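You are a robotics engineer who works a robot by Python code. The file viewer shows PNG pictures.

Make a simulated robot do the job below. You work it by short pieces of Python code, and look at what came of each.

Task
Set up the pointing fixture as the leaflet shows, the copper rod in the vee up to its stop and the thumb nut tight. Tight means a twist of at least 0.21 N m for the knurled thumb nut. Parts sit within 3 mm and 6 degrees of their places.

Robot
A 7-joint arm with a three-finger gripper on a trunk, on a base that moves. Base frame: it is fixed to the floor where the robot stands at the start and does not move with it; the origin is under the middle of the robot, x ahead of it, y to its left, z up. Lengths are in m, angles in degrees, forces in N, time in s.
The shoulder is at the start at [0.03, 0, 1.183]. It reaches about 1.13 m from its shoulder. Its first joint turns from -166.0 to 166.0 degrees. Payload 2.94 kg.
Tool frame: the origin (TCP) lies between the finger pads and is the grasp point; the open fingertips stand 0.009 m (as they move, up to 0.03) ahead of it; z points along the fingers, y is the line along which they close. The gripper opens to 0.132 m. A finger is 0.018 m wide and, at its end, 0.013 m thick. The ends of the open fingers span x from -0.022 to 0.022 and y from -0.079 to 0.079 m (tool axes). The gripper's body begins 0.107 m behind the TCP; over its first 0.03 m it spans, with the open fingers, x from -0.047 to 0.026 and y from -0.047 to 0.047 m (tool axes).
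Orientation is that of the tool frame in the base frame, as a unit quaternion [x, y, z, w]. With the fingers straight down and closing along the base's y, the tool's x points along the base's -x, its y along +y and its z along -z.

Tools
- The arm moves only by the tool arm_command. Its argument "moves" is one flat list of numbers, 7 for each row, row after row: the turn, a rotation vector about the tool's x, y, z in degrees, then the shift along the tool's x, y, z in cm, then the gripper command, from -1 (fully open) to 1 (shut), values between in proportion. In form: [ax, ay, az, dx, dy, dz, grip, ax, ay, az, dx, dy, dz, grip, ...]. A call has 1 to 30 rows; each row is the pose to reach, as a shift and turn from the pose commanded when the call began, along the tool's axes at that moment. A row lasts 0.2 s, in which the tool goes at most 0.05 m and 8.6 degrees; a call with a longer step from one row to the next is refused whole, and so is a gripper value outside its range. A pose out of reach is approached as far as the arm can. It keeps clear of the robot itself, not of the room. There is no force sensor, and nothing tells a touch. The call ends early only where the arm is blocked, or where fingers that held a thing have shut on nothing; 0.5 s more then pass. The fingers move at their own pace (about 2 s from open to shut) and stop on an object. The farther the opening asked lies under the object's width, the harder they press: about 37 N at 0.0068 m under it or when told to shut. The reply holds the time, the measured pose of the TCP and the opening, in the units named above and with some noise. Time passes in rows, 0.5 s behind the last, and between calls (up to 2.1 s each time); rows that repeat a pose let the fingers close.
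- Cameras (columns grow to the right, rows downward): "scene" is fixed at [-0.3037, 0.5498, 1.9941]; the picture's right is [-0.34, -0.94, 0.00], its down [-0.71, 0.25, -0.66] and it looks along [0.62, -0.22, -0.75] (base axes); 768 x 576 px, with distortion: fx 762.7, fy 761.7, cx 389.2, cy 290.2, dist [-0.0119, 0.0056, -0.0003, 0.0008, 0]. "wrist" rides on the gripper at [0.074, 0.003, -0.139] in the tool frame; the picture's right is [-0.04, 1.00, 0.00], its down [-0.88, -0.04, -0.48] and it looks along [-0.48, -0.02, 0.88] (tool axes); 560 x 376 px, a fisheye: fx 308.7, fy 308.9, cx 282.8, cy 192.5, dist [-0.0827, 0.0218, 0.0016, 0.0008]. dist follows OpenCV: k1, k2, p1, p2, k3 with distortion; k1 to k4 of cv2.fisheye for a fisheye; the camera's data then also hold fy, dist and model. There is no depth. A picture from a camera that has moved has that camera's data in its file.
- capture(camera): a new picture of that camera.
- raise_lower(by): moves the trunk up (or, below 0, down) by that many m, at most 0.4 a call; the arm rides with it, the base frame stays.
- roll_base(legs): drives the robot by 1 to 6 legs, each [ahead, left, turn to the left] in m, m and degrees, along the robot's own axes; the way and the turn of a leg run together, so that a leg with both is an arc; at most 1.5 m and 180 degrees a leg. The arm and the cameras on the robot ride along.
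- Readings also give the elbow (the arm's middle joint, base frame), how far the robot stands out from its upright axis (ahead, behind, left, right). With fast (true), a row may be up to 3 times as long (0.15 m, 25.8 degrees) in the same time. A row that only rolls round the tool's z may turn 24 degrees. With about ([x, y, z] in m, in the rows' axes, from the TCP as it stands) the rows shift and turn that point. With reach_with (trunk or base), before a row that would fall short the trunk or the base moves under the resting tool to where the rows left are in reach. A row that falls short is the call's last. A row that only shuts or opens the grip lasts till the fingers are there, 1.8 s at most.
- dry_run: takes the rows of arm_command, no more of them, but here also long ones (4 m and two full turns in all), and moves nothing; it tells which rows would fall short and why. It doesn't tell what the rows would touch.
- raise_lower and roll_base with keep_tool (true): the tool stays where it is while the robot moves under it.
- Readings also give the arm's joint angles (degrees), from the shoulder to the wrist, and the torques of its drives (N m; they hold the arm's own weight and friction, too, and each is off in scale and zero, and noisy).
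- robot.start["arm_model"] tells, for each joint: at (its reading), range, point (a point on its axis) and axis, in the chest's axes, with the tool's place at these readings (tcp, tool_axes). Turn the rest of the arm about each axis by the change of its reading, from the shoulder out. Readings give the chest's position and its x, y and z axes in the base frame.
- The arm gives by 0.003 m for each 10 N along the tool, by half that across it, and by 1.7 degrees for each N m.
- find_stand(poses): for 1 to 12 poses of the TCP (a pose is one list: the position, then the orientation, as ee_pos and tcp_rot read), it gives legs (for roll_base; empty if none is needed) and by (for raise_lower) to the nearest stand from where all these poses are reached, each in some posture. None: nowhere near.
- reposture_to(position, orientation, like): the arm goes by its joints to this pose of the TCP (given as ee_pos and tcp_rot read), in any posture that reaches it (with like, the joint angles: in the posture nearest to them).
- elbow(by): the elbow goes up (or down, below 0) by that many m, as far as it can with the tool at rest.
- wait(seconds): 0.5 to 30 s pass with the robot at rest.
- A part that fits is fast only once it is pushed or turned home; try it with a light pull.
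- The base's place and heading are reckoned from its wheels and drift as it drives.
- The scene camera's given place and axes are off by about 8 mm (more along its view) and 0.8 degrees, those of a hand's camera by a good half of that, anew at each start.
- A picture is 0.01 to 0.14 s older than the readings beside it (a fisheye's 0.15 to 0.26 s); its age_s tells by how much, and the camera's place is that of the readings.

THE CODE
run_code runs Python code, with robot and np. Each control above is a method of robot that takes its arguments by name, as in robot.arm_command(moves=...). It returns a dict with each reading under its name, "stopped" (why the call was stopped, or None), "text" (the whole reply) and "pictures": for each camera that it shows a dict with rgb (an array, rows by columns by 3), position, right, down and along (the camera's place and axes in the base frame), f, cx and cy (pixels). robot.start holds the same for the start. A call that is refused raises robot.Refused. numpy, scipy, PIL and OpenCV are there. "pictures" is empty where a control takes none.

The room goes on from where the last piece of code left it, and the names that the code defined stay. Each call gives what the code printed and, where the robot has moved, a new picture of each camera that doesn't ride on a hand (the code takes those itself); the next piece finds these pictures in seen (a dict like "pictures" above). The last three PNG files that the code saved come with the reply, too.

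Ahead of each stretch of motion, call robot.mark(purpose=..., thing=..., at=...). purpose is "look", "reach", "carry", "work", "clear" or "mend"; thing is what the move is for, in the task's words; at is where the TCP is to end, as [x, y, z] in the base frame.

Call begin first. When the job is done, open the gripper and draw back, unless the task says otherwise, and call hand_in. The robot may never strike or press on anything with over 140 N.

Request:
begin()

```text
The code runs in /workdir/runs/start0.
time: 0.0
ee_pos: [0.4639, -0.1836, 1.1405]
tcp_rot: [0.0, 1.0, 0.0, -0.001]
gripper_width: 0.132
joint angles: [23.1, -3.3, 22.4, 104.4, 0.1, 56.4, -23.2]
joint torques: [-0.93, -17.75, -18.63, -11.6, 0.04, 0.13, 0.15]
elbow: [0.1247, -0.0378, 1.6031]
trunk travel left (down, up): [-0.246, 0.294]
robot x, y, heading: [-0.0031, -0.0019, -0.1]
stands out: [0.525, 0.27, 0.272, 0.272]
chest position: [0.0042, -0.0009, 1.1815]
chest axes: [[1.0, 0.0, -0.0032], [0.0, 1.0, 0.0002], [0.0032, -0.0002, 1.0]]
at 0 s; pictures: scene
```

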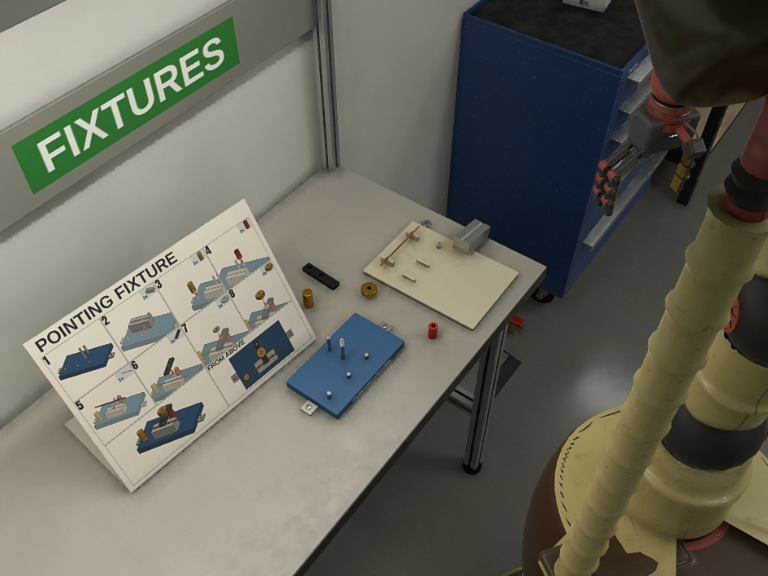

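```python
from PIL import Image
import cv2
print(robot.start.keys())
print(robot.start['arm_model'])
p=robot.start['pictures']['scene']
print({k:v for k,v in p.items() if k!='rgb'})
im=Image.fromarray(p['rgb'])
im.crop((10,180,330,500)).resize((1280,1280),Image.LANCZOS).save('a.png')
im.crop((270,190,560,430)).resize((1450,1200),Image.LANCZOS).save('b.png')
w=robot.capture(camera='wrist')
print(w['text'])
pw=w['pictures']['wrist']
print({k:v for k,v in pw.items() if k!='rgb'})
Image.fromarray(pw['rgb']).resize((1120,752),Image.LANCZOS).save('c.png')
```

```text
dict_keys(['stopped', 'text', 'time', 'ee_pos', 'tcp_rot', 'gripper_width', 'joint angles', 'joint torques', 'elbow', 'trunk travel left (down, up)', 'robot x, y, heading', 'stands out', 'chest position', 'chest axes', 'pictures', 'arm_model'])
{'at': [23.13, -3.33, 22.44, 104.39, 0.05, 56.39, -23.15], 'range': [[-164.0, 164.0], [-84.0, 118.0], [-26.0, 95.0], [2.0, 147.0], [-164.0, 164.0], [-115.0, 115.0], [-172.0, 172.0]], 'point': [[0.0268, 0.0002, -0.1768], [0.0262, 0.0002, 0.0012], [0.0136, 0.0054, 0.2243], [0.1164, -0.0388, 0.4223], [0.2389, -0.0911, 0.3845], [0.4547, -0.1831, 0.2303], [0.455, -0.1831, 0.1603]], 'axis': [[0.0032, -0.0002, -1.0], [0.3928, 0.9196, 0.0011], [0.3928, 0.9196, 0.0011], [0.3928, 0.9196, 0.0011], [0.7686, -0.3277, -0.5494], [0.3933, 0.9194, 0.0018], [0.0052, -0.0002, -1.0]], 'slides': [False, False, False, False, False, False, False], 'tcp': [0.4561, -0.1831, -0.0377], 'tool_axes': [[-1.0, 0.0001, -0.0052], [0.0001, 1.0, -0.0002], [0.0052, -0.0002, -1.0]]}
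{'position': array([-0.3037,  0.5498,  1.9941]), 'right': array([-0.3375, -0.9413,  0.    ]), 'down': array([-0.7066,  0.2534, -0.6606]), 'along': array([ 0.6219, -0.223 , -0.7507]), 'f': 762.7, 'cx': 389.2, 'cy': 290.2, 'fy': 761.7, 'dist': array([-0.0119,  0.0056, -0.0003,  0.0008,  0.    ]), 'model': 'radial', 'age_s': 0.055}
taken
{'position': array([ 0.3895, -0.1799,  1.2783]), 'right': array([ 4.230e-02,  9.991e-01, -7.000e-04]), 'down': array([ 0.8785, -0.0368,  0.4763]), 'along': array([ 0.4759, -0.0208, -0.8792]), 'f': 308.7, 'cx': 282.8, 'cy': 192.5, 'fy': 308.9, 'dist': array([-0.0827,  0.0218,  0.0016,  0.0008]), 'model': 'fisheye', 'age_s': 0.241}
at 0 s; pictures: a.png, b.png, c.png
```

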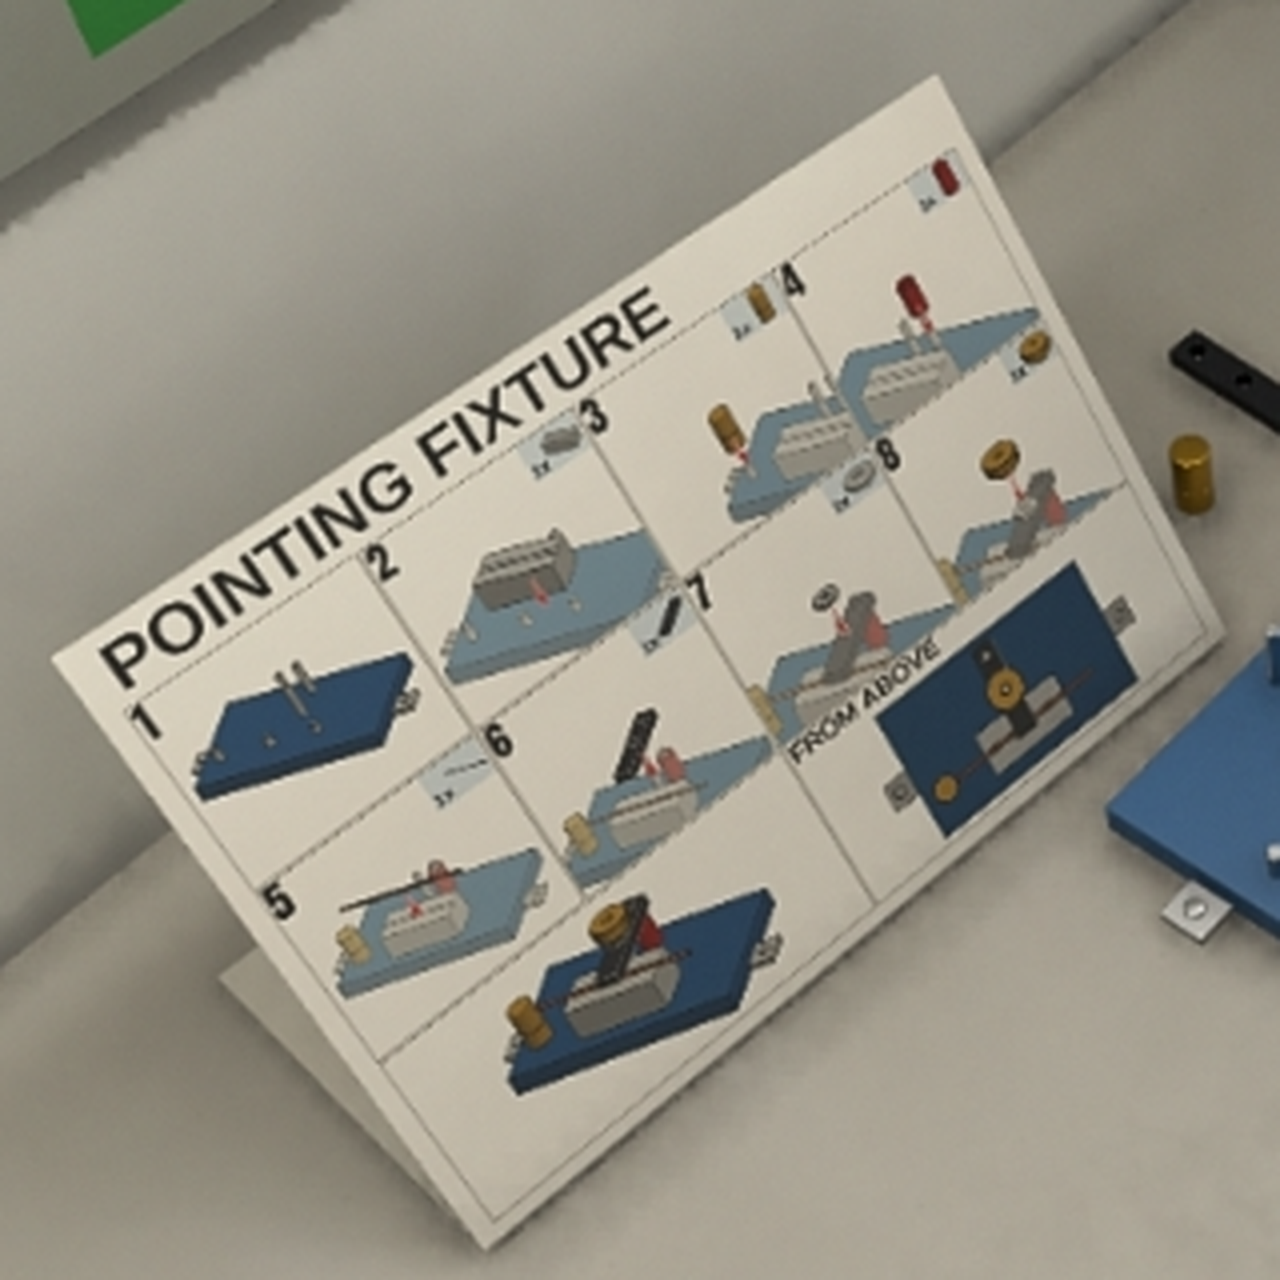

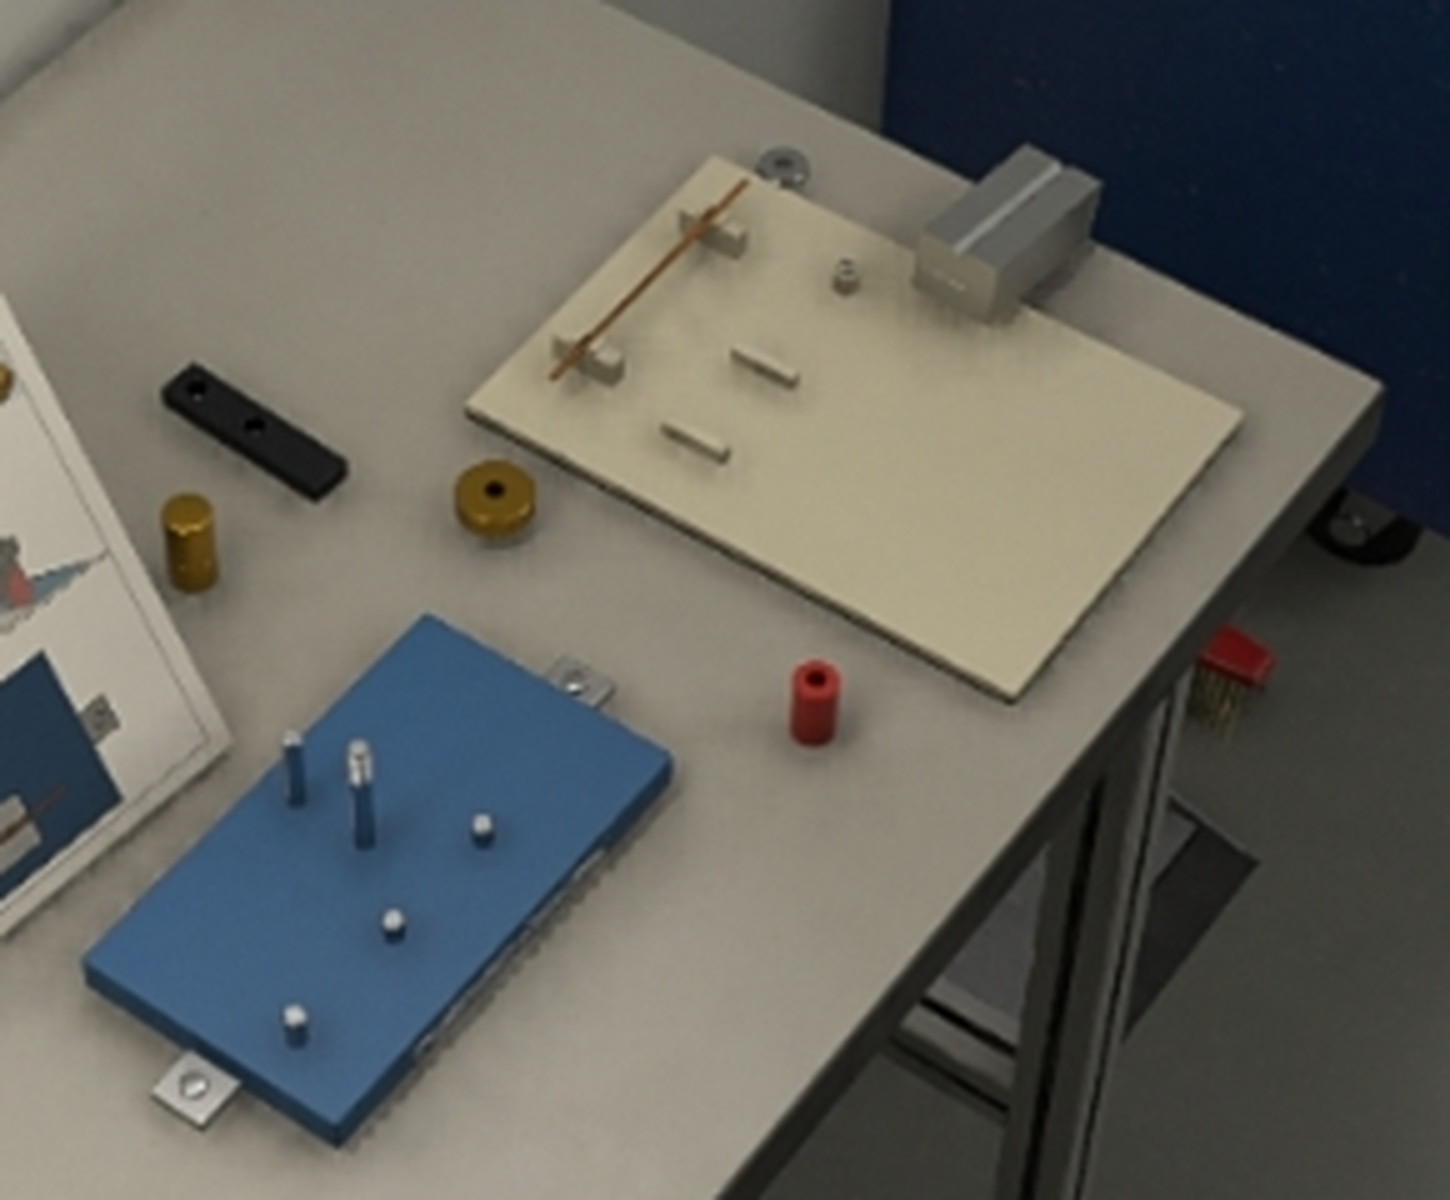

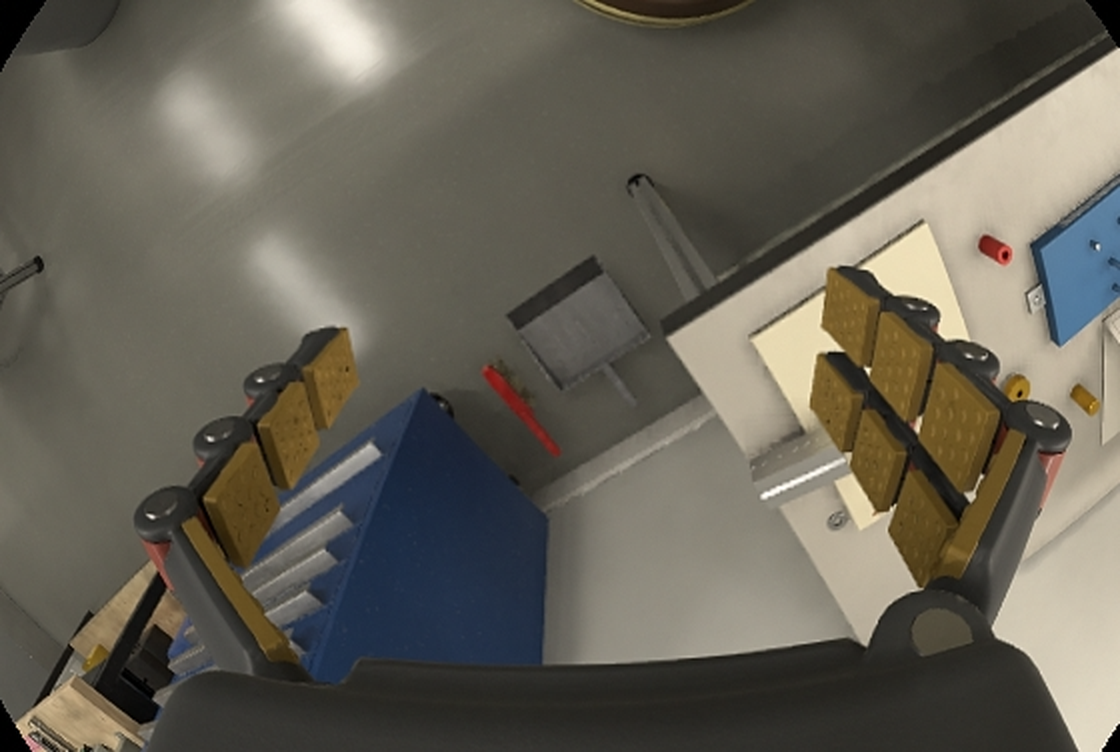

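```python
from scipy.spatial.transform import Rotation as Rot, Slerp
from scipy.optimize import least_squares
np.set_printoptions(precision=4,suppress=True,linewidth=160)
def Kof(p): return np.array([[p['f'],0,p['cx']],[0,p['fy'],p['cy']],[0,0,1.]])
def Rof(p):
    M=np.array([p['right'],p['down'],p['along']]).T
    u,s,vt=np.linalg.svd(M); return u@vt
def ray(p,uv):
    uv=np.array(uv,float).reshape(-1,1,2)
    if p['model']=='fisheye': n=cv2.fisheye.undistortPoints(uv,Kof(p),np.array(p['dist'],float))
    else: n=cv2.undistortPoints(uv,Kof(p),np.array(p['dist'],float))
    n=n.reshape(-1,2); d=np.c_[n,np.ones(len(n))]@Rof(p).T
    d/=np.linalg.norm(d,axis=1)[:,None]
    return d[0] if len(d)==1 else d
def proj(p,X):
    X=np.array(X,float).reshape(-1,3); c=(X-p['position'])@Rof(p)
    if p['model']=='fisheye': uv,_=cv2.fisheye.projectPoints(c.reshape(-1,1,3),np.zeros(3),np.zeros(3),Kof(p),np.array(p['dist'],float))
    else: uv,_=cv2.projectPoints(c.reshape(-1,1,3),np.zeros(3),np.zeros(3),Kof(p),np.array(p['dist'],float))
    uv=uv.reshape(-1,2); return uv[0] if len(uv)==1 else uv
def onz(p,uv,z):
    d=np.atleast_2d(ray(p,uv)); o=np.array(p['position']); X=o+d*((z-o[2])/d[:,2])[:,None]
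    return X[0] if len(X)==1 else X
def tri(obs):
    A=np.zeros((3,3));b=np.zeros(3)
    for p,uv in obs:
        d=ray(p,uv);M=np.eye(3)-np.outer(d,d);A+=M;b+=M@p['position']
    X=np.linalg.solve(A,b)
    return X,[np.round(proj(p,X)-np.array(uv),1) for p,uv in obs]
def cap(cam,n=8):
    ps=[robot.capture(camera=cam)['pictures'][cam] for i in range(n)]
    p=dict(ps[-1]); p['rgb']=np.mean([q['rgb'].astype(float) for q in ps],0)
    for k in ['position','right','down','along']: p[k]=np.mean([q[k] for q in ps],0)
    p['sd']=np.std([q['position'] for q in ps],0)
    return p
from PIL import ImageDraw
def zoom(p,box,s,name,pts=None,grid=10,gain=1.0,gamma=1.0):
    a=np.clip((np.clip(p['rgb']*gain/255,0,1)**gamma)*255,0,255).astype(np.uint8)
    x0,y0,x1,y1=[int(v) for v in box]
    im=Image.fromarray(a).crop((x0,y0,x1,y1)).resize(((x1-x0)*s,(y1-y0)*s),Image.BICUBIC)
    d=ImageDraw.Draw(im)
    if grid:
        for x in range((x0//grid+1)*grid,x1,grid):
            X=(x-x0+.5)*s; d.line([(X,0),(X,8)],fill=(255,0,0)); d.text((X-8,9),str(x),fill=(255,0,0))
        for y in range((y0//grid+1)*grid,y1,grid):
            Y=(y-y0+.5)*s; d.line([(0,Y),(8,Y)],fill=(255,0,0)); d.text((10,Y-5),str(y),fill=(255,0,0))
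    if pts is not None:
        for u,v in np.array(pts).reshape(-1,2):
            X=(u-x0+.5)*s;Y=(v-y0+.5)*s; d.ellipse([X-1.5,Y-1.5,X+1.5,Y+1.5],fill=(0,255,0))
    im.save(name); return im
r=robot.capture(camera='scene'); print(r.keys())
S0=cap('scene',24); W0=cap('wrist',24)
print(W0['sd'],W0['position'])
zoom(S0,(350,200,550,350),7,'a.png')
zoom(W0,(320,90,560,290),6,'b.png')
# rectify leaflet
src=np.float32([[23,344.5],[243.7,198],[315.5,338.5],[131,492]])
dst=np.float32([[0,0],[1500,0],[1500,1150],[0,1150]])
H=cv2.getPerspectiveTransform(src,dst)
Image.fromarray(np.clip(cv2.warpPerspective(S0['rgb']*1.2,H,(1500,1150),flags=cv2.INTER_LANCZOS4),0,255).astype(np.uint8)).save('c.png')
```

```text
dict_keys(['stopped', 'text', 'taken', 'pictures'])
[0. 0. 0.] [ 0.3895 -0.1799  1.2783]
at 0 s; pictures: a.png, b.png, c.png
```

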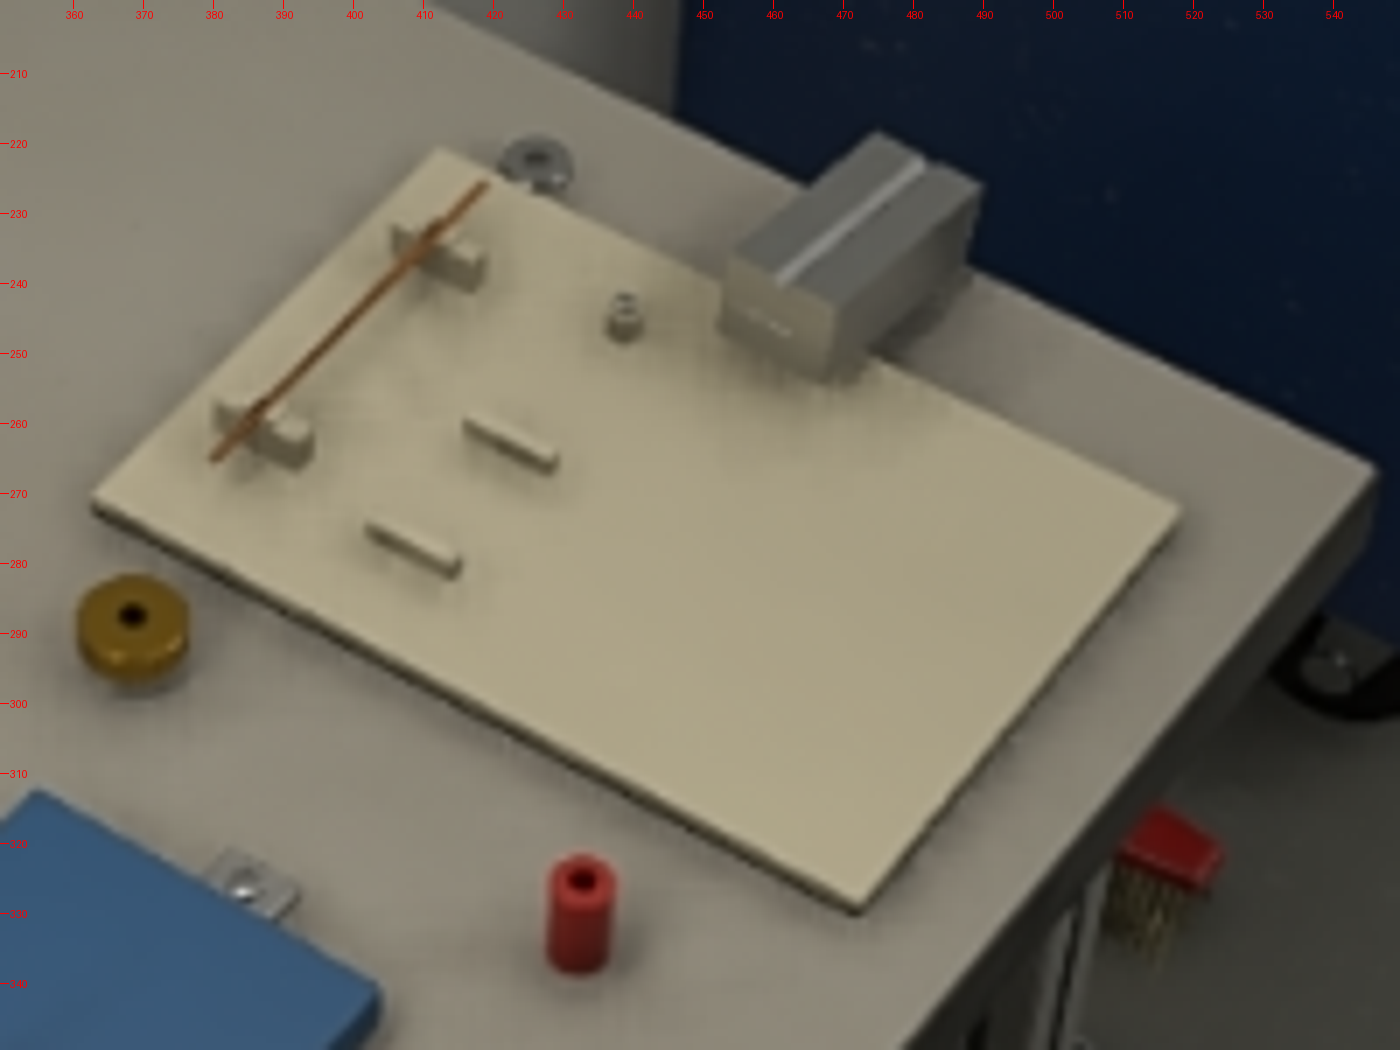

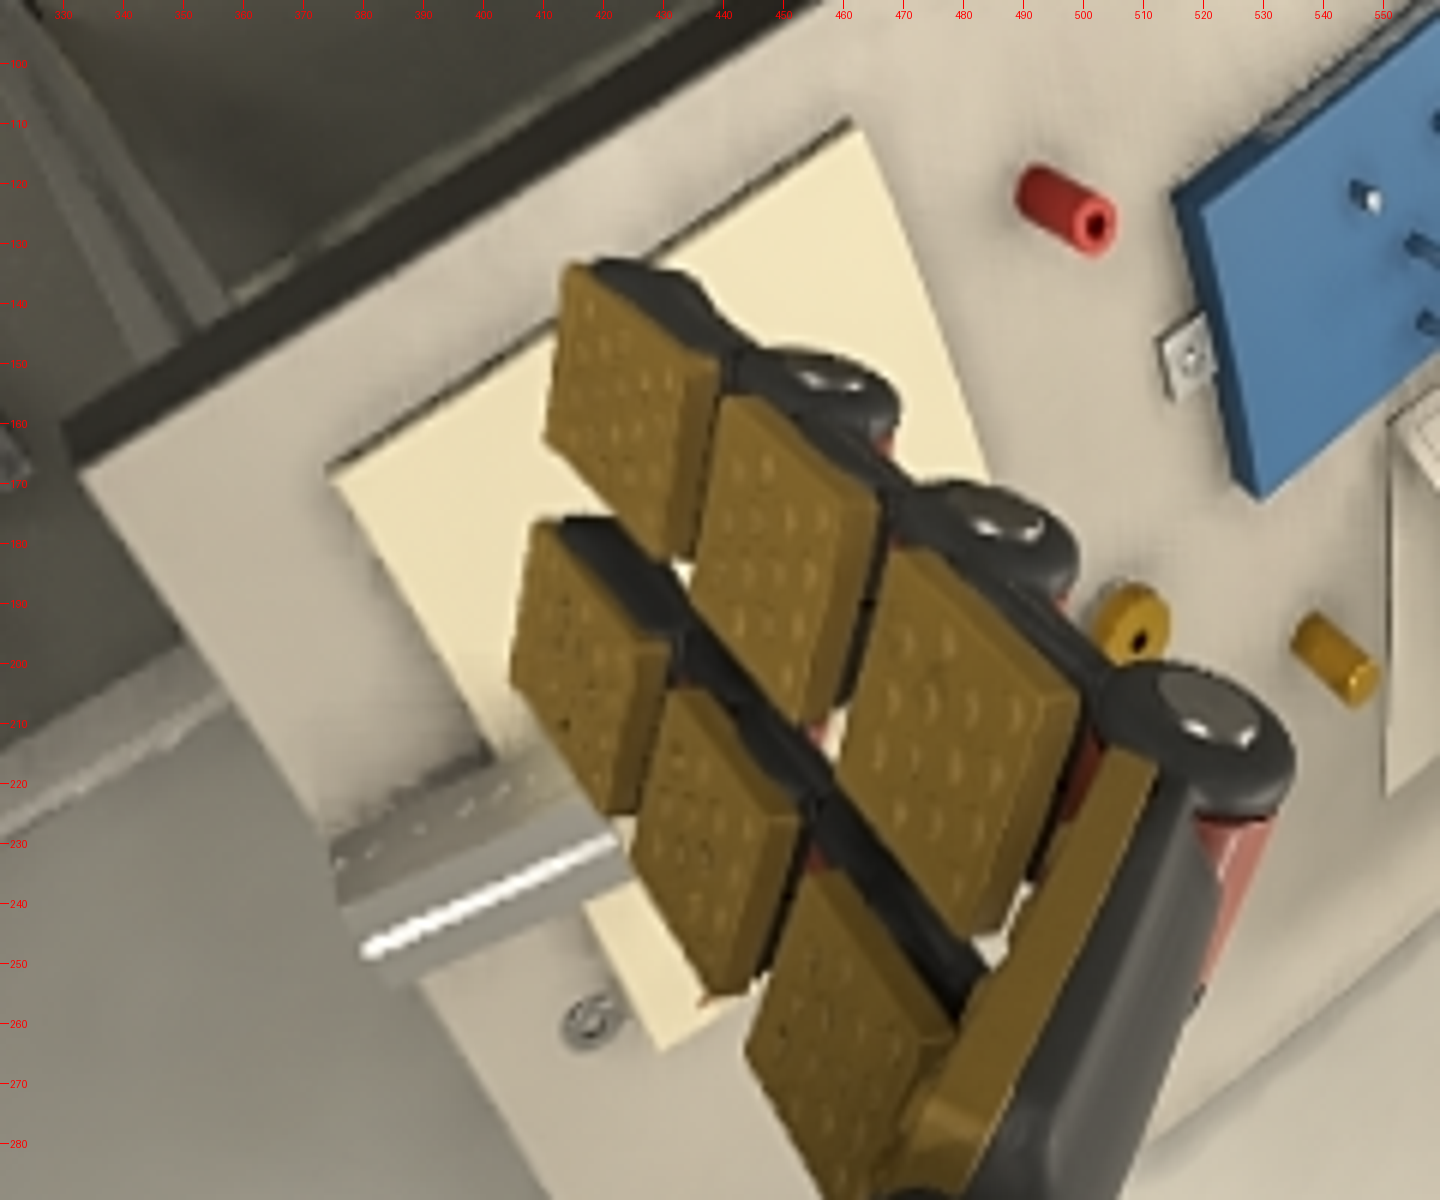

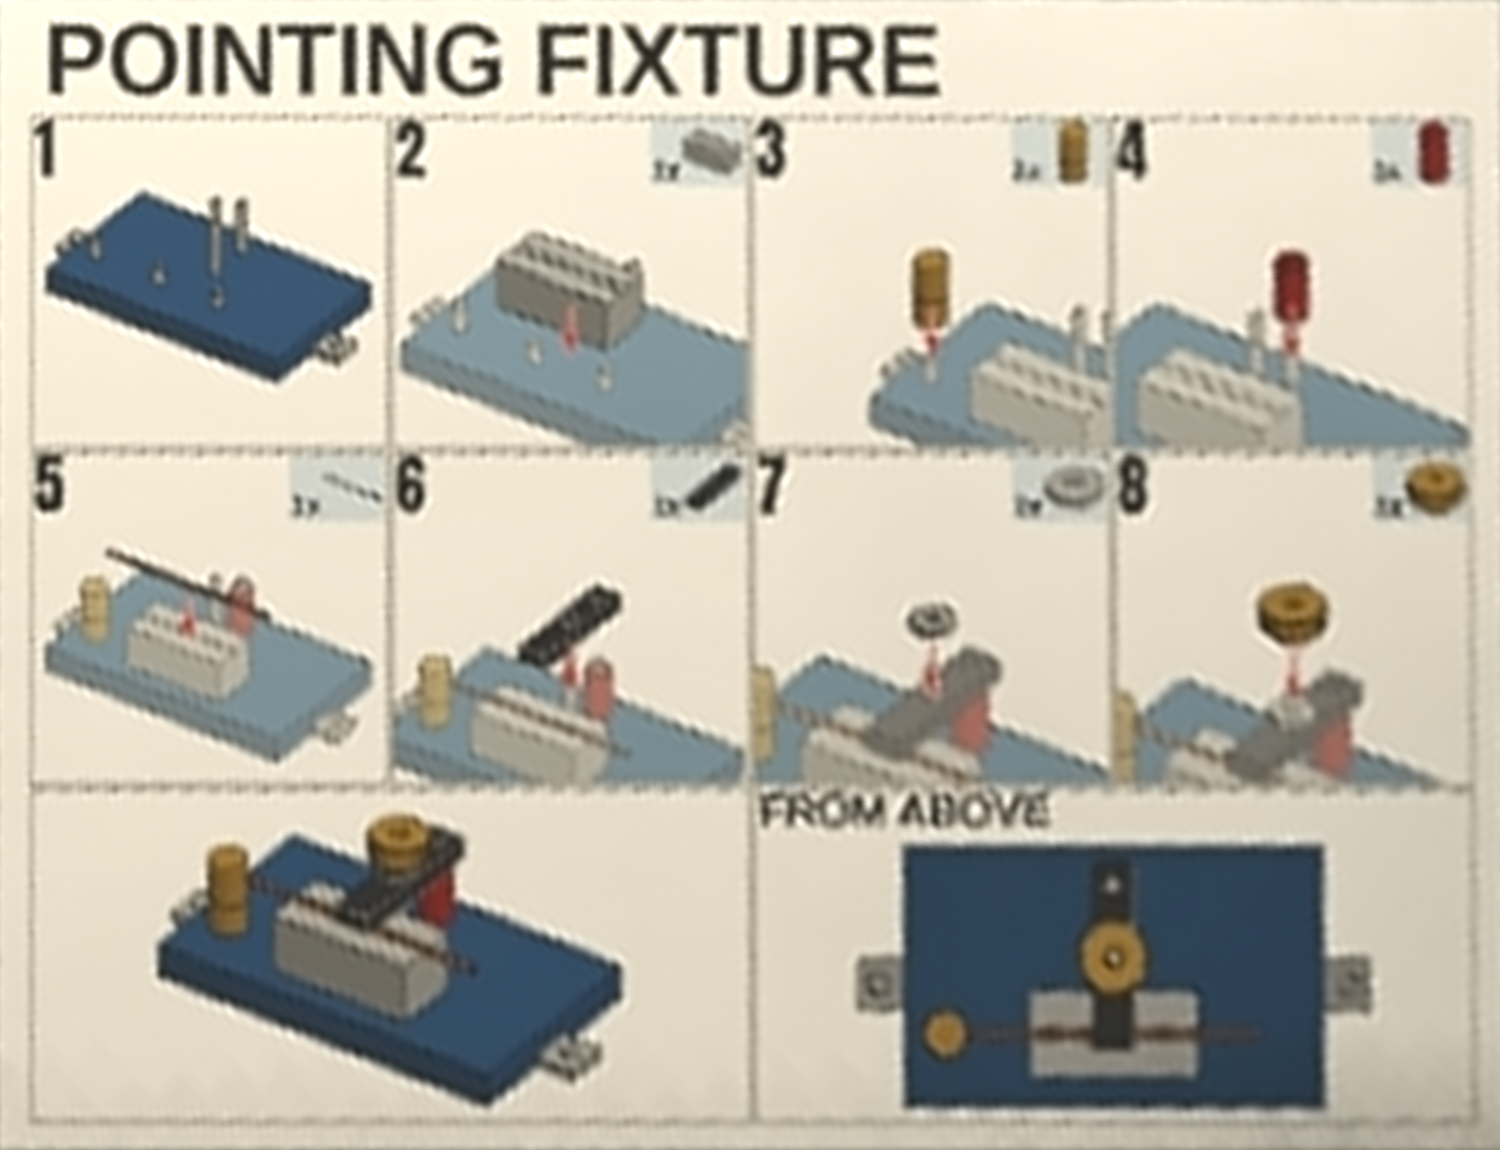

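```python
pairs={'tablecorner':((546,266.5),(332.5,168)),
'tray_near_r':((518,272.3),(374.5,169)),
'tray_near_l':((471.7,328.3),(462.3,110.8)),
'tray_far_r':((412,220.5),(429.5,264.5)),
'redtop':((432.5,325),(502,127)),
'nuthole':((368.3,287.3),(509.2,196)),
'washer':((426,222.5),(417.7,259.7)),
'plate_nr':((403.5,341),(519.3,124.3)),
'plate_fr':((354.7,312.2),(529.5,172.5)),
'brasstop':((307.2,292.3),(546.3,203.8)),
'veeend':((480.6,222.8),(380,248.2)),
'rodend':((419,225.7),(435.5,256.8))}
for k,(a,b) in pairs.items(): print(k,*tri([(S0,a),(W0,b)]))
zoom(S0,(280,250,420,425),7,'a.png',gain=1.3)
```

```text
tablecorner [ 0.5836 -0.111   0.8583] [array([1.7, 2. ]), array([1.5, 3.3])]
tray_near_r [ 0.5836 -0.0464  0.8649] [array([1.4, 2. ]), array([1.1, 3. ])]
tray_near_l [0.4824 0.1002 0.8672] [array([1.4, 1.7]), array([1.1, 2.5])]
tray_far_r [0.7976 0.1019 0.8641] [array([0.5, 2. ]), array([0.1, 2.1])]
redtop [0.4965 0.1754 0.8919] [array([1.3, 1.9]), array([0.9, 2.4])]
nuthole [0.6376 0.254  0.8769] [array([0.8, 1.9]), array([0.4, 2. ])]
washer [0.7868 0.0734 0.8577] [array([0.6, 2.3]), array([0.2, 2.5])]
plate_nr [0.4912 0.2348 0.877 ] [array([1. , 1.6]), array([0.7, 1.9])]
plate_fr [0.5859 0.2987 0.878 ] [array([0.8, 1.7]), array([0.5, 1.8])]
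brasstop [0.6492 0.3735 0.8978] [array([0.4, 1.2]), array([0.2, 1.1])]
veeend [ 0.7258 -0.0249  0.8814] [array([0.6, 1.8]), array([0.3, 2.3])]
rodend [0.7631 0.0998 0.8798] [array([0.5, 1.8]), array([0.2, 2. ])]
at 0 s; pictures: a.png
```

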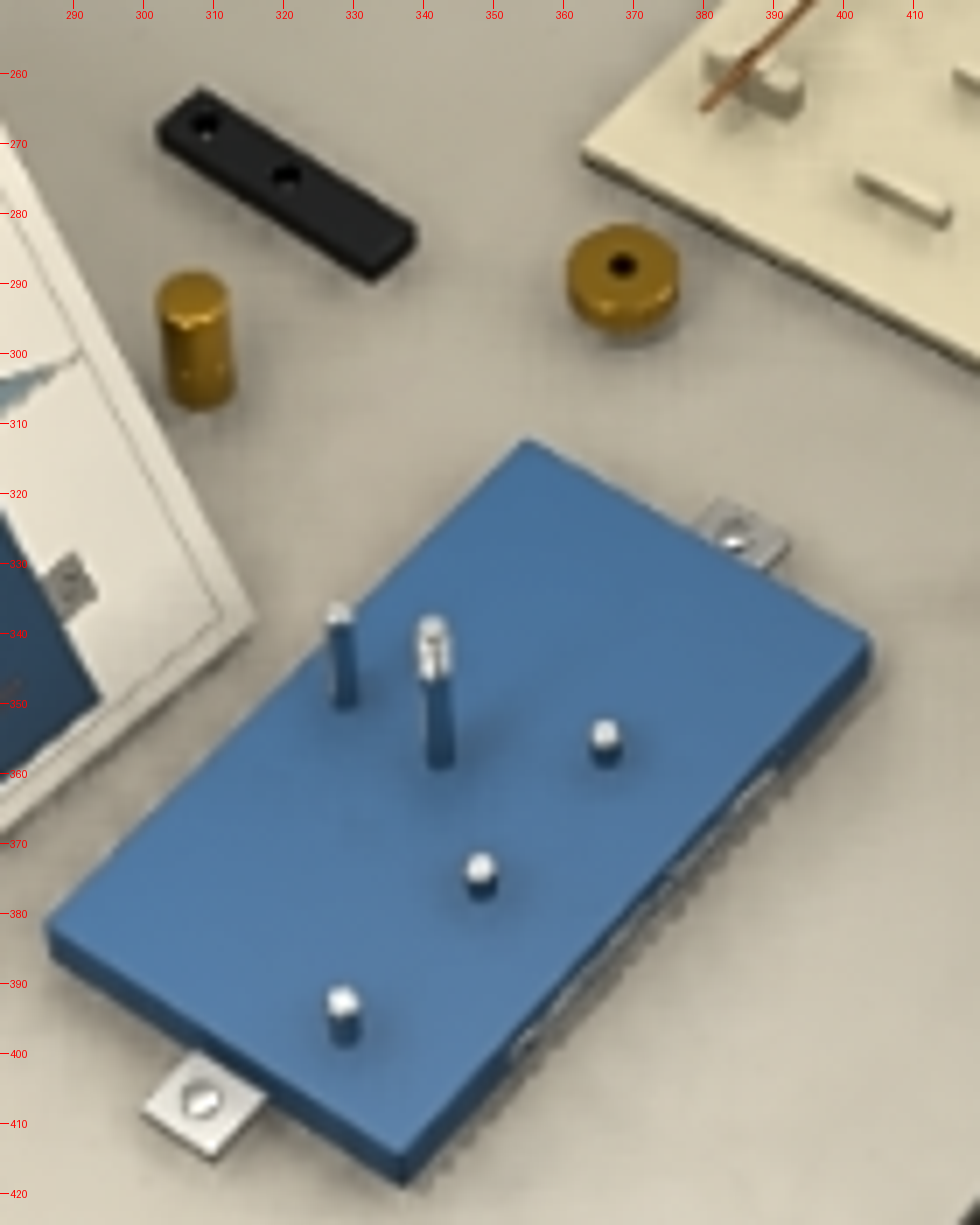

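```python
zt=0.861
for k,uv,z in [('pl_fr',(354.7,312.2),.877),('pl_nr',(403.5,341),.877),('pl_nl',(336.6,414.5),.877),('pl_fl',(286,382.3),.877),
 ('heelpin_b',(328.8,349.5),.877),('stud_b',(342.3,357.7),.877),('dowR',(366,357.5),.877),('dowL',(348.2,376.3),.877),('stoppin',(328.7,397.2),.877),
 ('strap_h1',(309,267),.869),('strap_h2',(320.3,274.5),.869),('strap_c1',(308,262),.869),('strap_c2',(301.7,267.8),.869),('strap_c3',(332.5,287.5),.869),('strap_c4',(338.8,281.5),.869),
 ('rodA',(419,225.7),.88),('rodB',(379.8,265.2),.88),
 ('v1',(474.8,218.2),.886),('v2',(489.8,226),.886),('v3',(469,243.5),.89),('v4',(453.3,236),.89),
 ('leaf_br',(315.5,338.5),zt),('leaf_bl',(131,492),zt),('edge1',(546,266.5),zt),('edge2',(294,575),zt),('back',(340,168),zt)]:
    print(k,onz(S0,uv,z))
# leaflet top corners: bottom edge direction known
a=onz(S0,(315.5,338.5),zt);b=onz(S0,(131,492),zt);e=(b-a)/np.linalg.norm(b-a)
for uv,o in [((245,198),a),((23,344.5),b)]:
    d=ray(S0,uv);t=((o-S0['position'])@e)/(d@e);print('leaf top',S0['position']+t*d)
def height(p,base,uv):
    f=lambda h:np.ravel(proj(p,base+[0,0,h[0]])-uv)
    s=least_squares(f,[0.02]);return s.x,s.fun
print(height(S0,onz(S0,(328.8,349.5),.877),(328,337)),height(S0,onz(S0,(342.3,357.7),.877),(341.2,339)),height(S0,onz(S0,(328.7,397.2),.877),(328.4,392.3)),height(S0,onz(S0,(366,357.5),.877),(365.9,354)))
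```

```text
pl_fr [0.5913 0.2986 0.877 ]
pl_nr [0.4953 0.2353 0.877 ]
pl_nl [0.3856 0.3981 0.877 ]
pl_fl [0.4791 0.4626 0.877 ]
heelpin_b [0.523  0.3706 0.877 ]
stud_b [0.4969 0.3529 0.877 ]
dowR [0.4829 0.3124 0.877 ]
dowL [0.4544 0.3553 0.877 ]
stoppin [0.4238 0.4006 0.877 ]
strap_h1 [0.7418 0.347  0.869 ]
strap_h2 [0.7144 0.3313 0.869 ]
strap_c1 [0.756  0.3451 0.869 ]
strap_c2 [0.7447 0.3615 0.869 ]
strap_c3 [0.6728 0.3184 0.869 ]
strap_c4 [0.6838 0.302  0.869 ]
rodA [0.7683 0.0989 0.88  ]
rodB [0.6885 0.2141 0.88  ]
v1 [ 0.7441 -0.0178  0.886 ]
v2 [ 0.7118 -0.0377  0.886 ]
v3 [0.6756 0.0259 0.89  ]
v4 [0.7064 0.0475 0.89  ]
leaf_br [0.5679 0.3841 0.861 ]
leaf_bl [0.3676 0.7505 0.861 ]
edge1 [ 0.5878 -0.1088  0.861 ]
edge2 [0.1496 0.5383 0.861 ]
back [1.027  0.1932 0.861 ]
leaf top [0.6926 0.4523 1.1279]
leaf top [0.4971 0.8213 1.1234]
(array([0.0371]), array([-0.4355,  0.0432])) (array([0.0553]), array([-0.3586,  0.028 ])) (array([0.0152]), array([-0.2268,  0.0245])) (array([0.0106]), array([-0.0355,  0.0014]))
at 0 s; pictures: none, as the robot has not moved
```

```python
TH=np.radians(34.0)
U=np.array([np.cos(TH),np.sin(TH),0]);V=np.array([-np.sin(TH),np.cos(TH),0]);Z=np.array([0,0,1.])
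B=np.array([U,V,Z]).T
def uvz(X): return np.array(X)@B
def xyz(u): return B@np.array(u,float)
R0=Rot.from_quat([0,1,0,0])
def Rdown(yaw): return Rot.from_euler('z',yaw,degrees=True)*R0
def g_of(w): return float(np.clip(1-2*w/0.132,-1,1))
cmd={'p':np.array(robot.start['ee_pos'],float),'R':R0,'g':-1.0}
LOG=[]
def rows_of(poses):
    out=[]
    for p,R,g in poses:
        out+=list((cmd['R'].inv()*R).as_rotvec(degrees=True))+list(cmd['R'].inv().apply(np.array(p)-cmd['p'])*100)+[g]
    return [float(v) for v in out]
def plan(wps,vmax=0.04,wmax=7.5,blend=0.03,nmin=2,gspan=(0,1)):
    """wps: list of (p,R,g); corners are rounded, speed eases in and out"""
    P=[cmd['p']]+[np.array(w[0],float) for w in wps];Rs=[cmd['R']]+[w[1] for w in wps];G=[cmd['g']]+[w[2] for w in wps]
    L=[max(np.linalg.norm(P[i+1]-P[i])/vmax,np.degrees((Rs[i].inv()*Rs[i+1]).magnitude())/wmax,1e-4) for i in range(len(wps))]
    s=np.r_[0,np.cumsum(L)];sl=Slerp(s,Rot.concatenate(Rs));P=np.array(P)
    lin=lambda t:np.array([np.interp(t,s,P[:,k]) for k in range(3)])
    def pos(t):
        for i in range(1,len(s)-1):
            a=min(L[i-1]*0.5,L[i-1]*blend/max(np.linalg.norm(P[i]-P[i-1]),1e-6));b=min(L[i]*0.5,L[i]*blend/max(np.linalg.norm(P[i+1]-P[i]),1e-6))
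            if s[i]-a<t<s[i]+b:
                q=np.interp(t,[s[i]-a,s[i],s[i]+b],[0,.5,1]) if abs(a-b)<1e-9 else (-a+np.sqrt(a*a+(b-a)*(t-s[i]+a)))/(b-a)
                return (1-q)**2*lin(s[i]-a)+2*q*(1-q)*P[i]+q*q*lin(s[i]+b)
        return lin(t)
    n=max(nmin,1)
    while True:
        v=np.array([min(1,(i+0.7)/2.5,(n-i-0.3)/2.5) for i in range(n)])
        if v.sum()>=s[-1]: break
        n+=1
    ts=np.minimum(np.cumsum(v)/v.sum()*s[-1],s[-1])
    out=[]
    for t in ts:
        i=min(np.searchsorted(s,t-1e-9),len(G)-1)
        out.append((pos(t),sl(t),G[max(i,1)]))
    return out
def show(r):
    Rm=Rot.from_quat(r['tcp_rot'])
    print('t',r['time'],'stopped',r['stopped'],'uvz',uvz(r['ee_pos']),'err mm',np.round(uvz(np.array(r['ee_pos'])-cmd['p'])*1000,1),'rot err',np.round(uvz((Rm*cmd['R'].inv()).as_rotvec(degrees=True)),2),'w',r['gripper_width'])
    print('   q',r['joint angles'],'tau',r['joint torques'],'chest z',r['chest position'][2])
def run(poses,**kw):
    global last
    assert len(poses)<=30,len(poses)
    r=robot.arm_command(moves=rows_of(poses),**kw)
    cmd['p'],cmd['R'],cmd['g']=np.array(poses[-1][0],float),poses[-1][1],poses[-1][2]
    last=r;LOG.append((dict(cmd),{k:v for k,v in r.items() if k!='pictures'}));show(r)
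    if r['stopped']: print(r['text'])
    return r
VIEWS={'W0':W0}
W0['cmd']=dict(cmd);W0['r']={k:v for k,v in robot.start.items() if k!='pictures'}
def look(name,n=10):
    p=cap('wrist',n);p['cmd']=dict(cmd);p['r']=LOG[-1][1];VIEWS[name]=p;return p
for nm,p,yaw in [('vee',(0.709,0.004,0.89),34),('washer',(0.79,0.073,0.89),-56),('washer',(0.79,0.073,0.89),124),('strap',(0.714,0.331,0.89),34),('rod',(0.728,0.156,0.9),-56),('rod',(0.728,0.156,0.9),124),('stud',(0.497,0.353,0.95),34)]:
    print(nm,yaw,robot.dry_run(moves=rows_of([(p,Rdown(yaw),-1)]))['text'])
zoom(S0,(580,60,730,230),7,'a.png',gain=1.6,gamma=0.7,pts=proj(S0,[cmd['p'],cmd['p']+[0,0,.107],W0['position']]))
```

```text
vee 34 every row is in reach
washer -56 every row is in reach
washer 124 every row is in reach
strap 34 every row is in reach
rod -56 every row is in reach
rod 124 every row is in reach
stud 34 every row is in reach
at 0 s; pictures: scene, a.png
```

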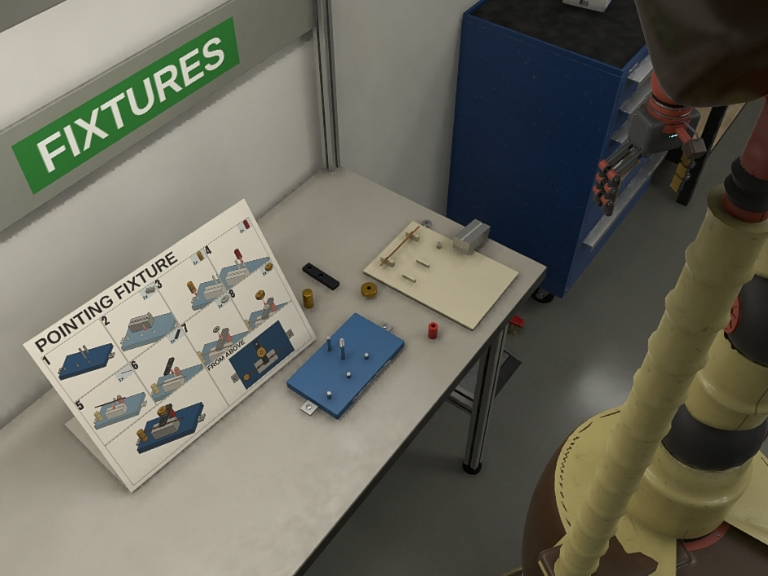

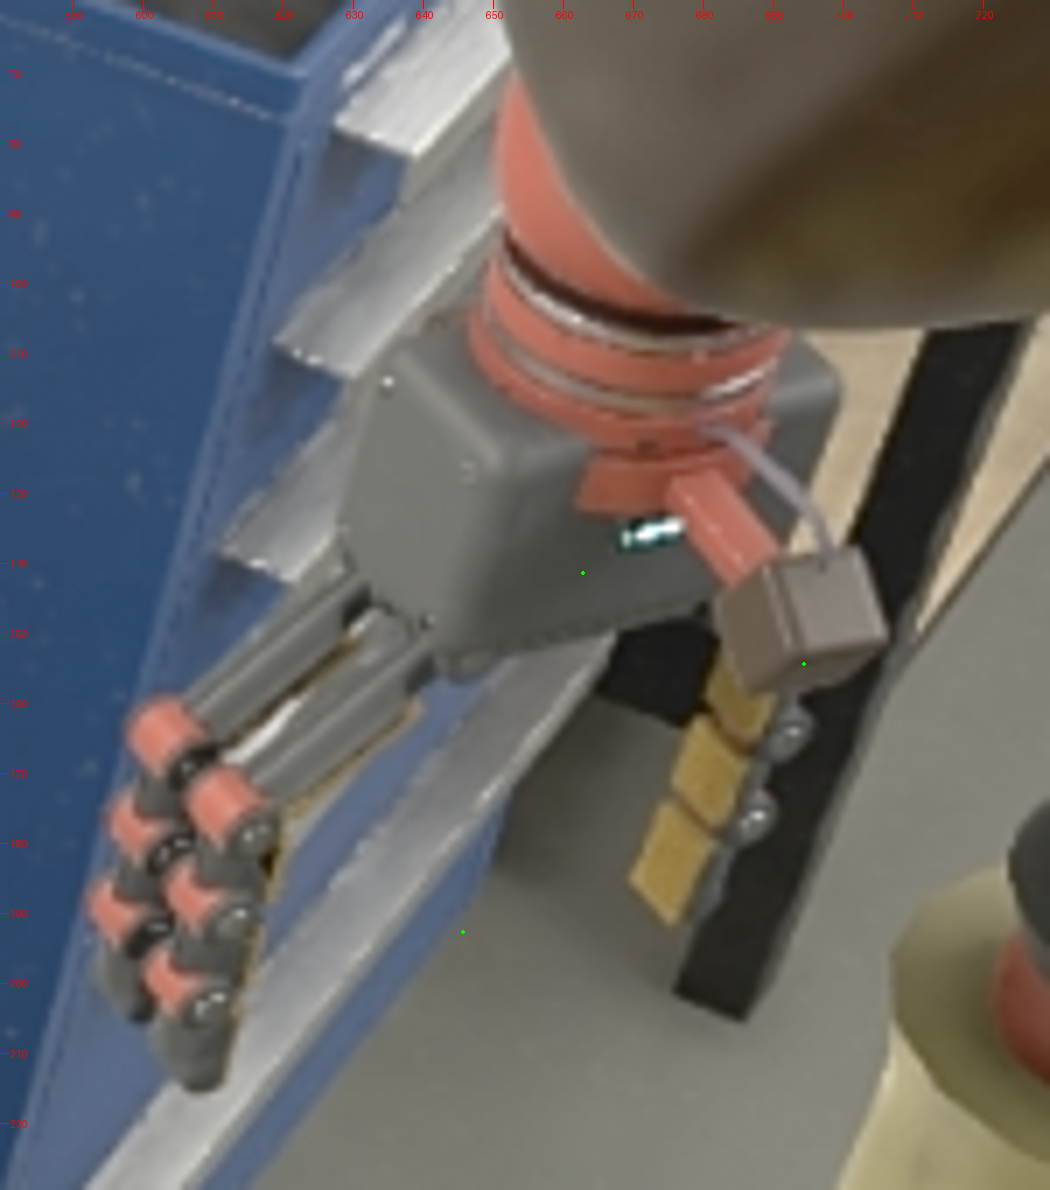

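```python
robot.mark(purpose='reach',thing='vee block',at=[0.709,0.004,0.895])
run(plan([(xyz([0.555,-0.393,1.045]),Rdown(32),g_of(0.108))]))
W1=look('W1')
print(W1['position'],Rot.from_quat(last['tcp_rot']).inv().apply(W1['position']-np.array(last['ee_pos'])),last['text'])
zoom(W1,(0,0,560,376),3,'a.png',grid=20)
```

```text
t 3.3 stopped None uvz [ 0.5544 -0.3912  1.0467] err mm [-0.6  1.8  1.7] rot err [-0.14 -0.07 -0.06] w 0.1078
   q [1.4, 23.6, 21.1, 79.6, 0.0, 55.2, -33.4] tau [-0.13, -29.46, -22.47, -11.31, 0.04, 0.16, 0.09] chest z 1.1806
[ 0.612  -0.0509  1.1846] [ 0.0755  0.0037 -0.138 ] time: 3.3
ee_pos: [0.6784, -0.0143, 1.0467]
tcp_rot: [-0.275, 0.961, -0.001, 0.001]
gripper_width: 0.1078
joint angles: [1.4, 23.6, 21.1, 79.6, 0.0, 55.2, -33.4]
joint torques: [-0.13, -29.46, -22.47, -11.31, 0.04, 0.16, 0.09]
elbow: [0.3061, -0.0076, 1.5155]
joints allow a turn about the tool's z of: [200.0, -130.0]
trunk travel left (down, up): [-0.246, 0.294]
robot x, y, heading: [-0.0031, -0.0019, -0.1]
stands out: [0.728, 0.27, 0.274, 0.27]
chest position: [0.006, 0.0013, 1.1806]
chest axes: [[1.0, 0.0, -0.0053], [0.0, 1.0, -0.0008], [0.0053, 0.0008, 1.0]]
at 3 s; pictures: scene, a.png
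```

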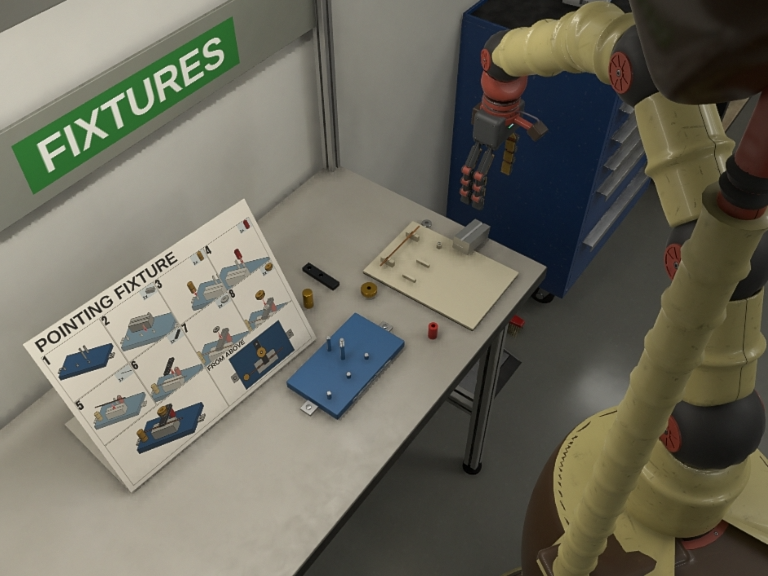

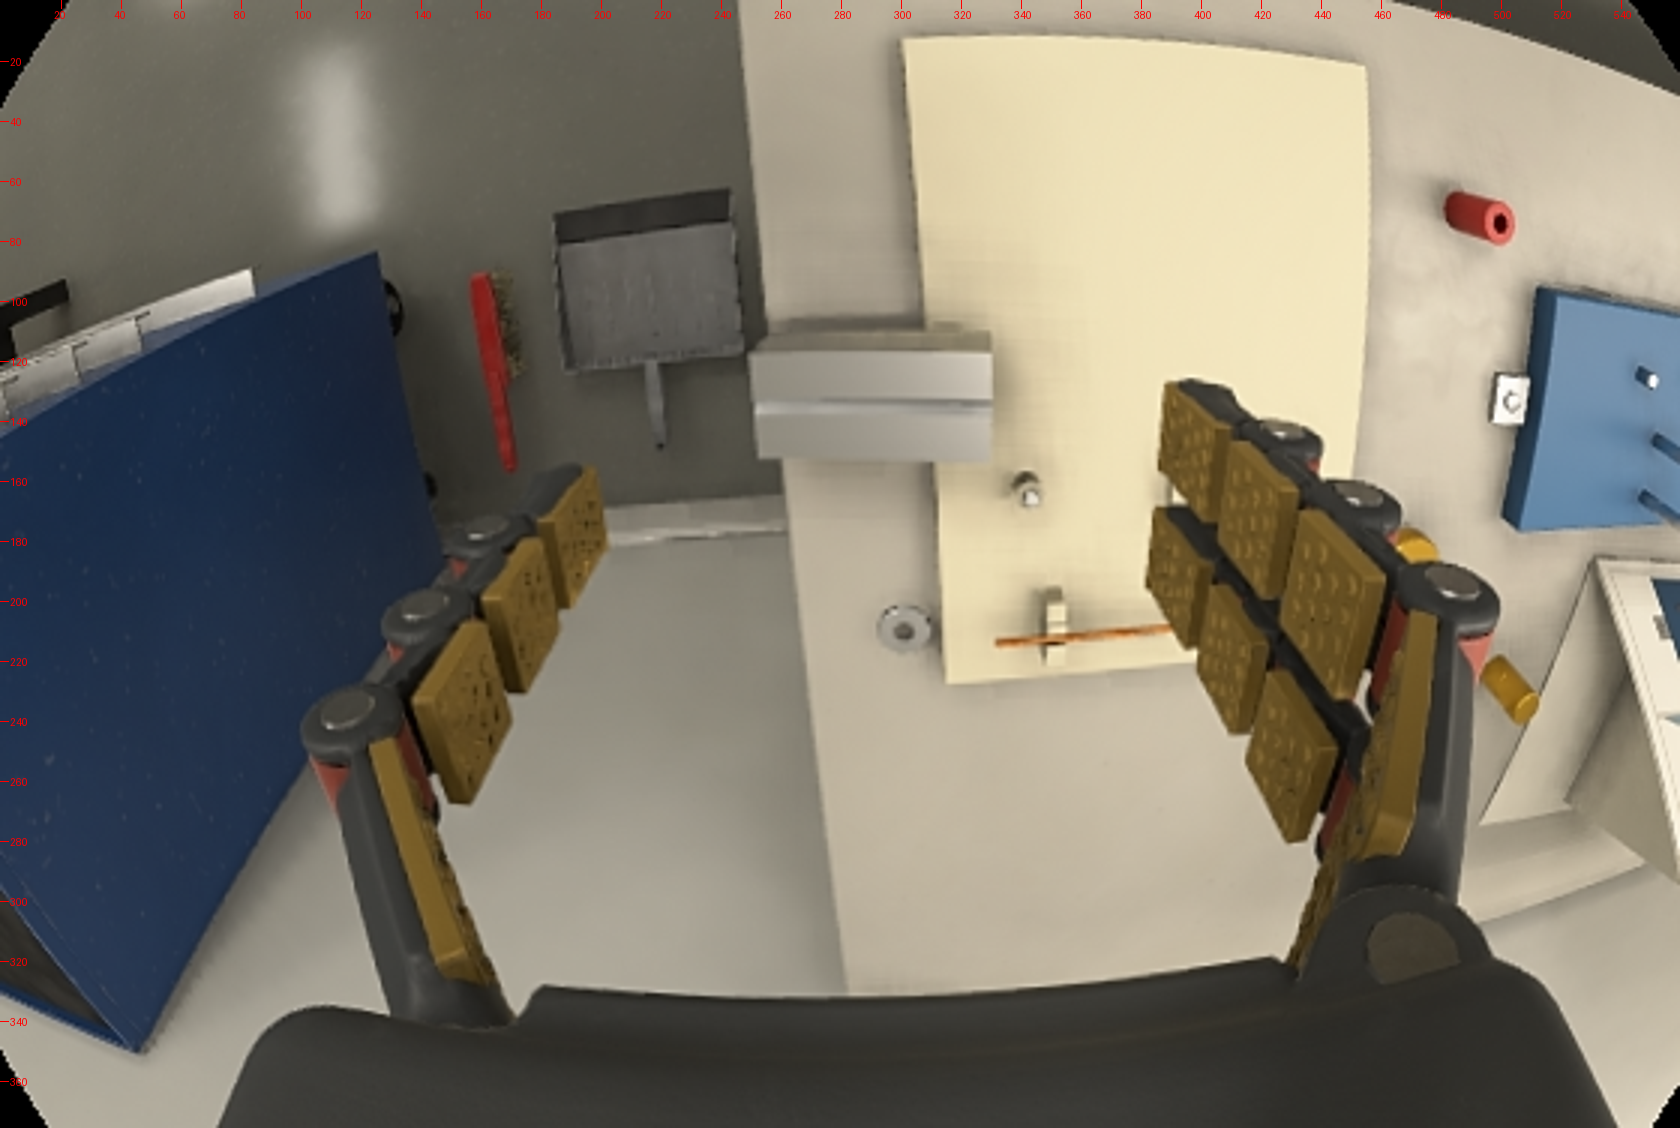

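```python
zoom(W1,(240,95,380,240),9,'a.png')
zoom(W1,(440,5,560,250),6,'b.png')
for k,p in VIEWS.items():
    c=p['cmd'];print(k,c['R'].inv().apply(p['position']-c['p']),(c['R'].inv()*Rot.from_matrix(Rof(p))).as_rotvec(degrees=True))
```

```text
W0 [ 0.0744  0.0037 -0.1378] [-21.9161 -22.9292  90.3278]
W1 [ 0.0763  0.0059 -0.1396] [-22.0019 -22.9208  90.4672]
at 3 s; pictures: a.png, b.png
```

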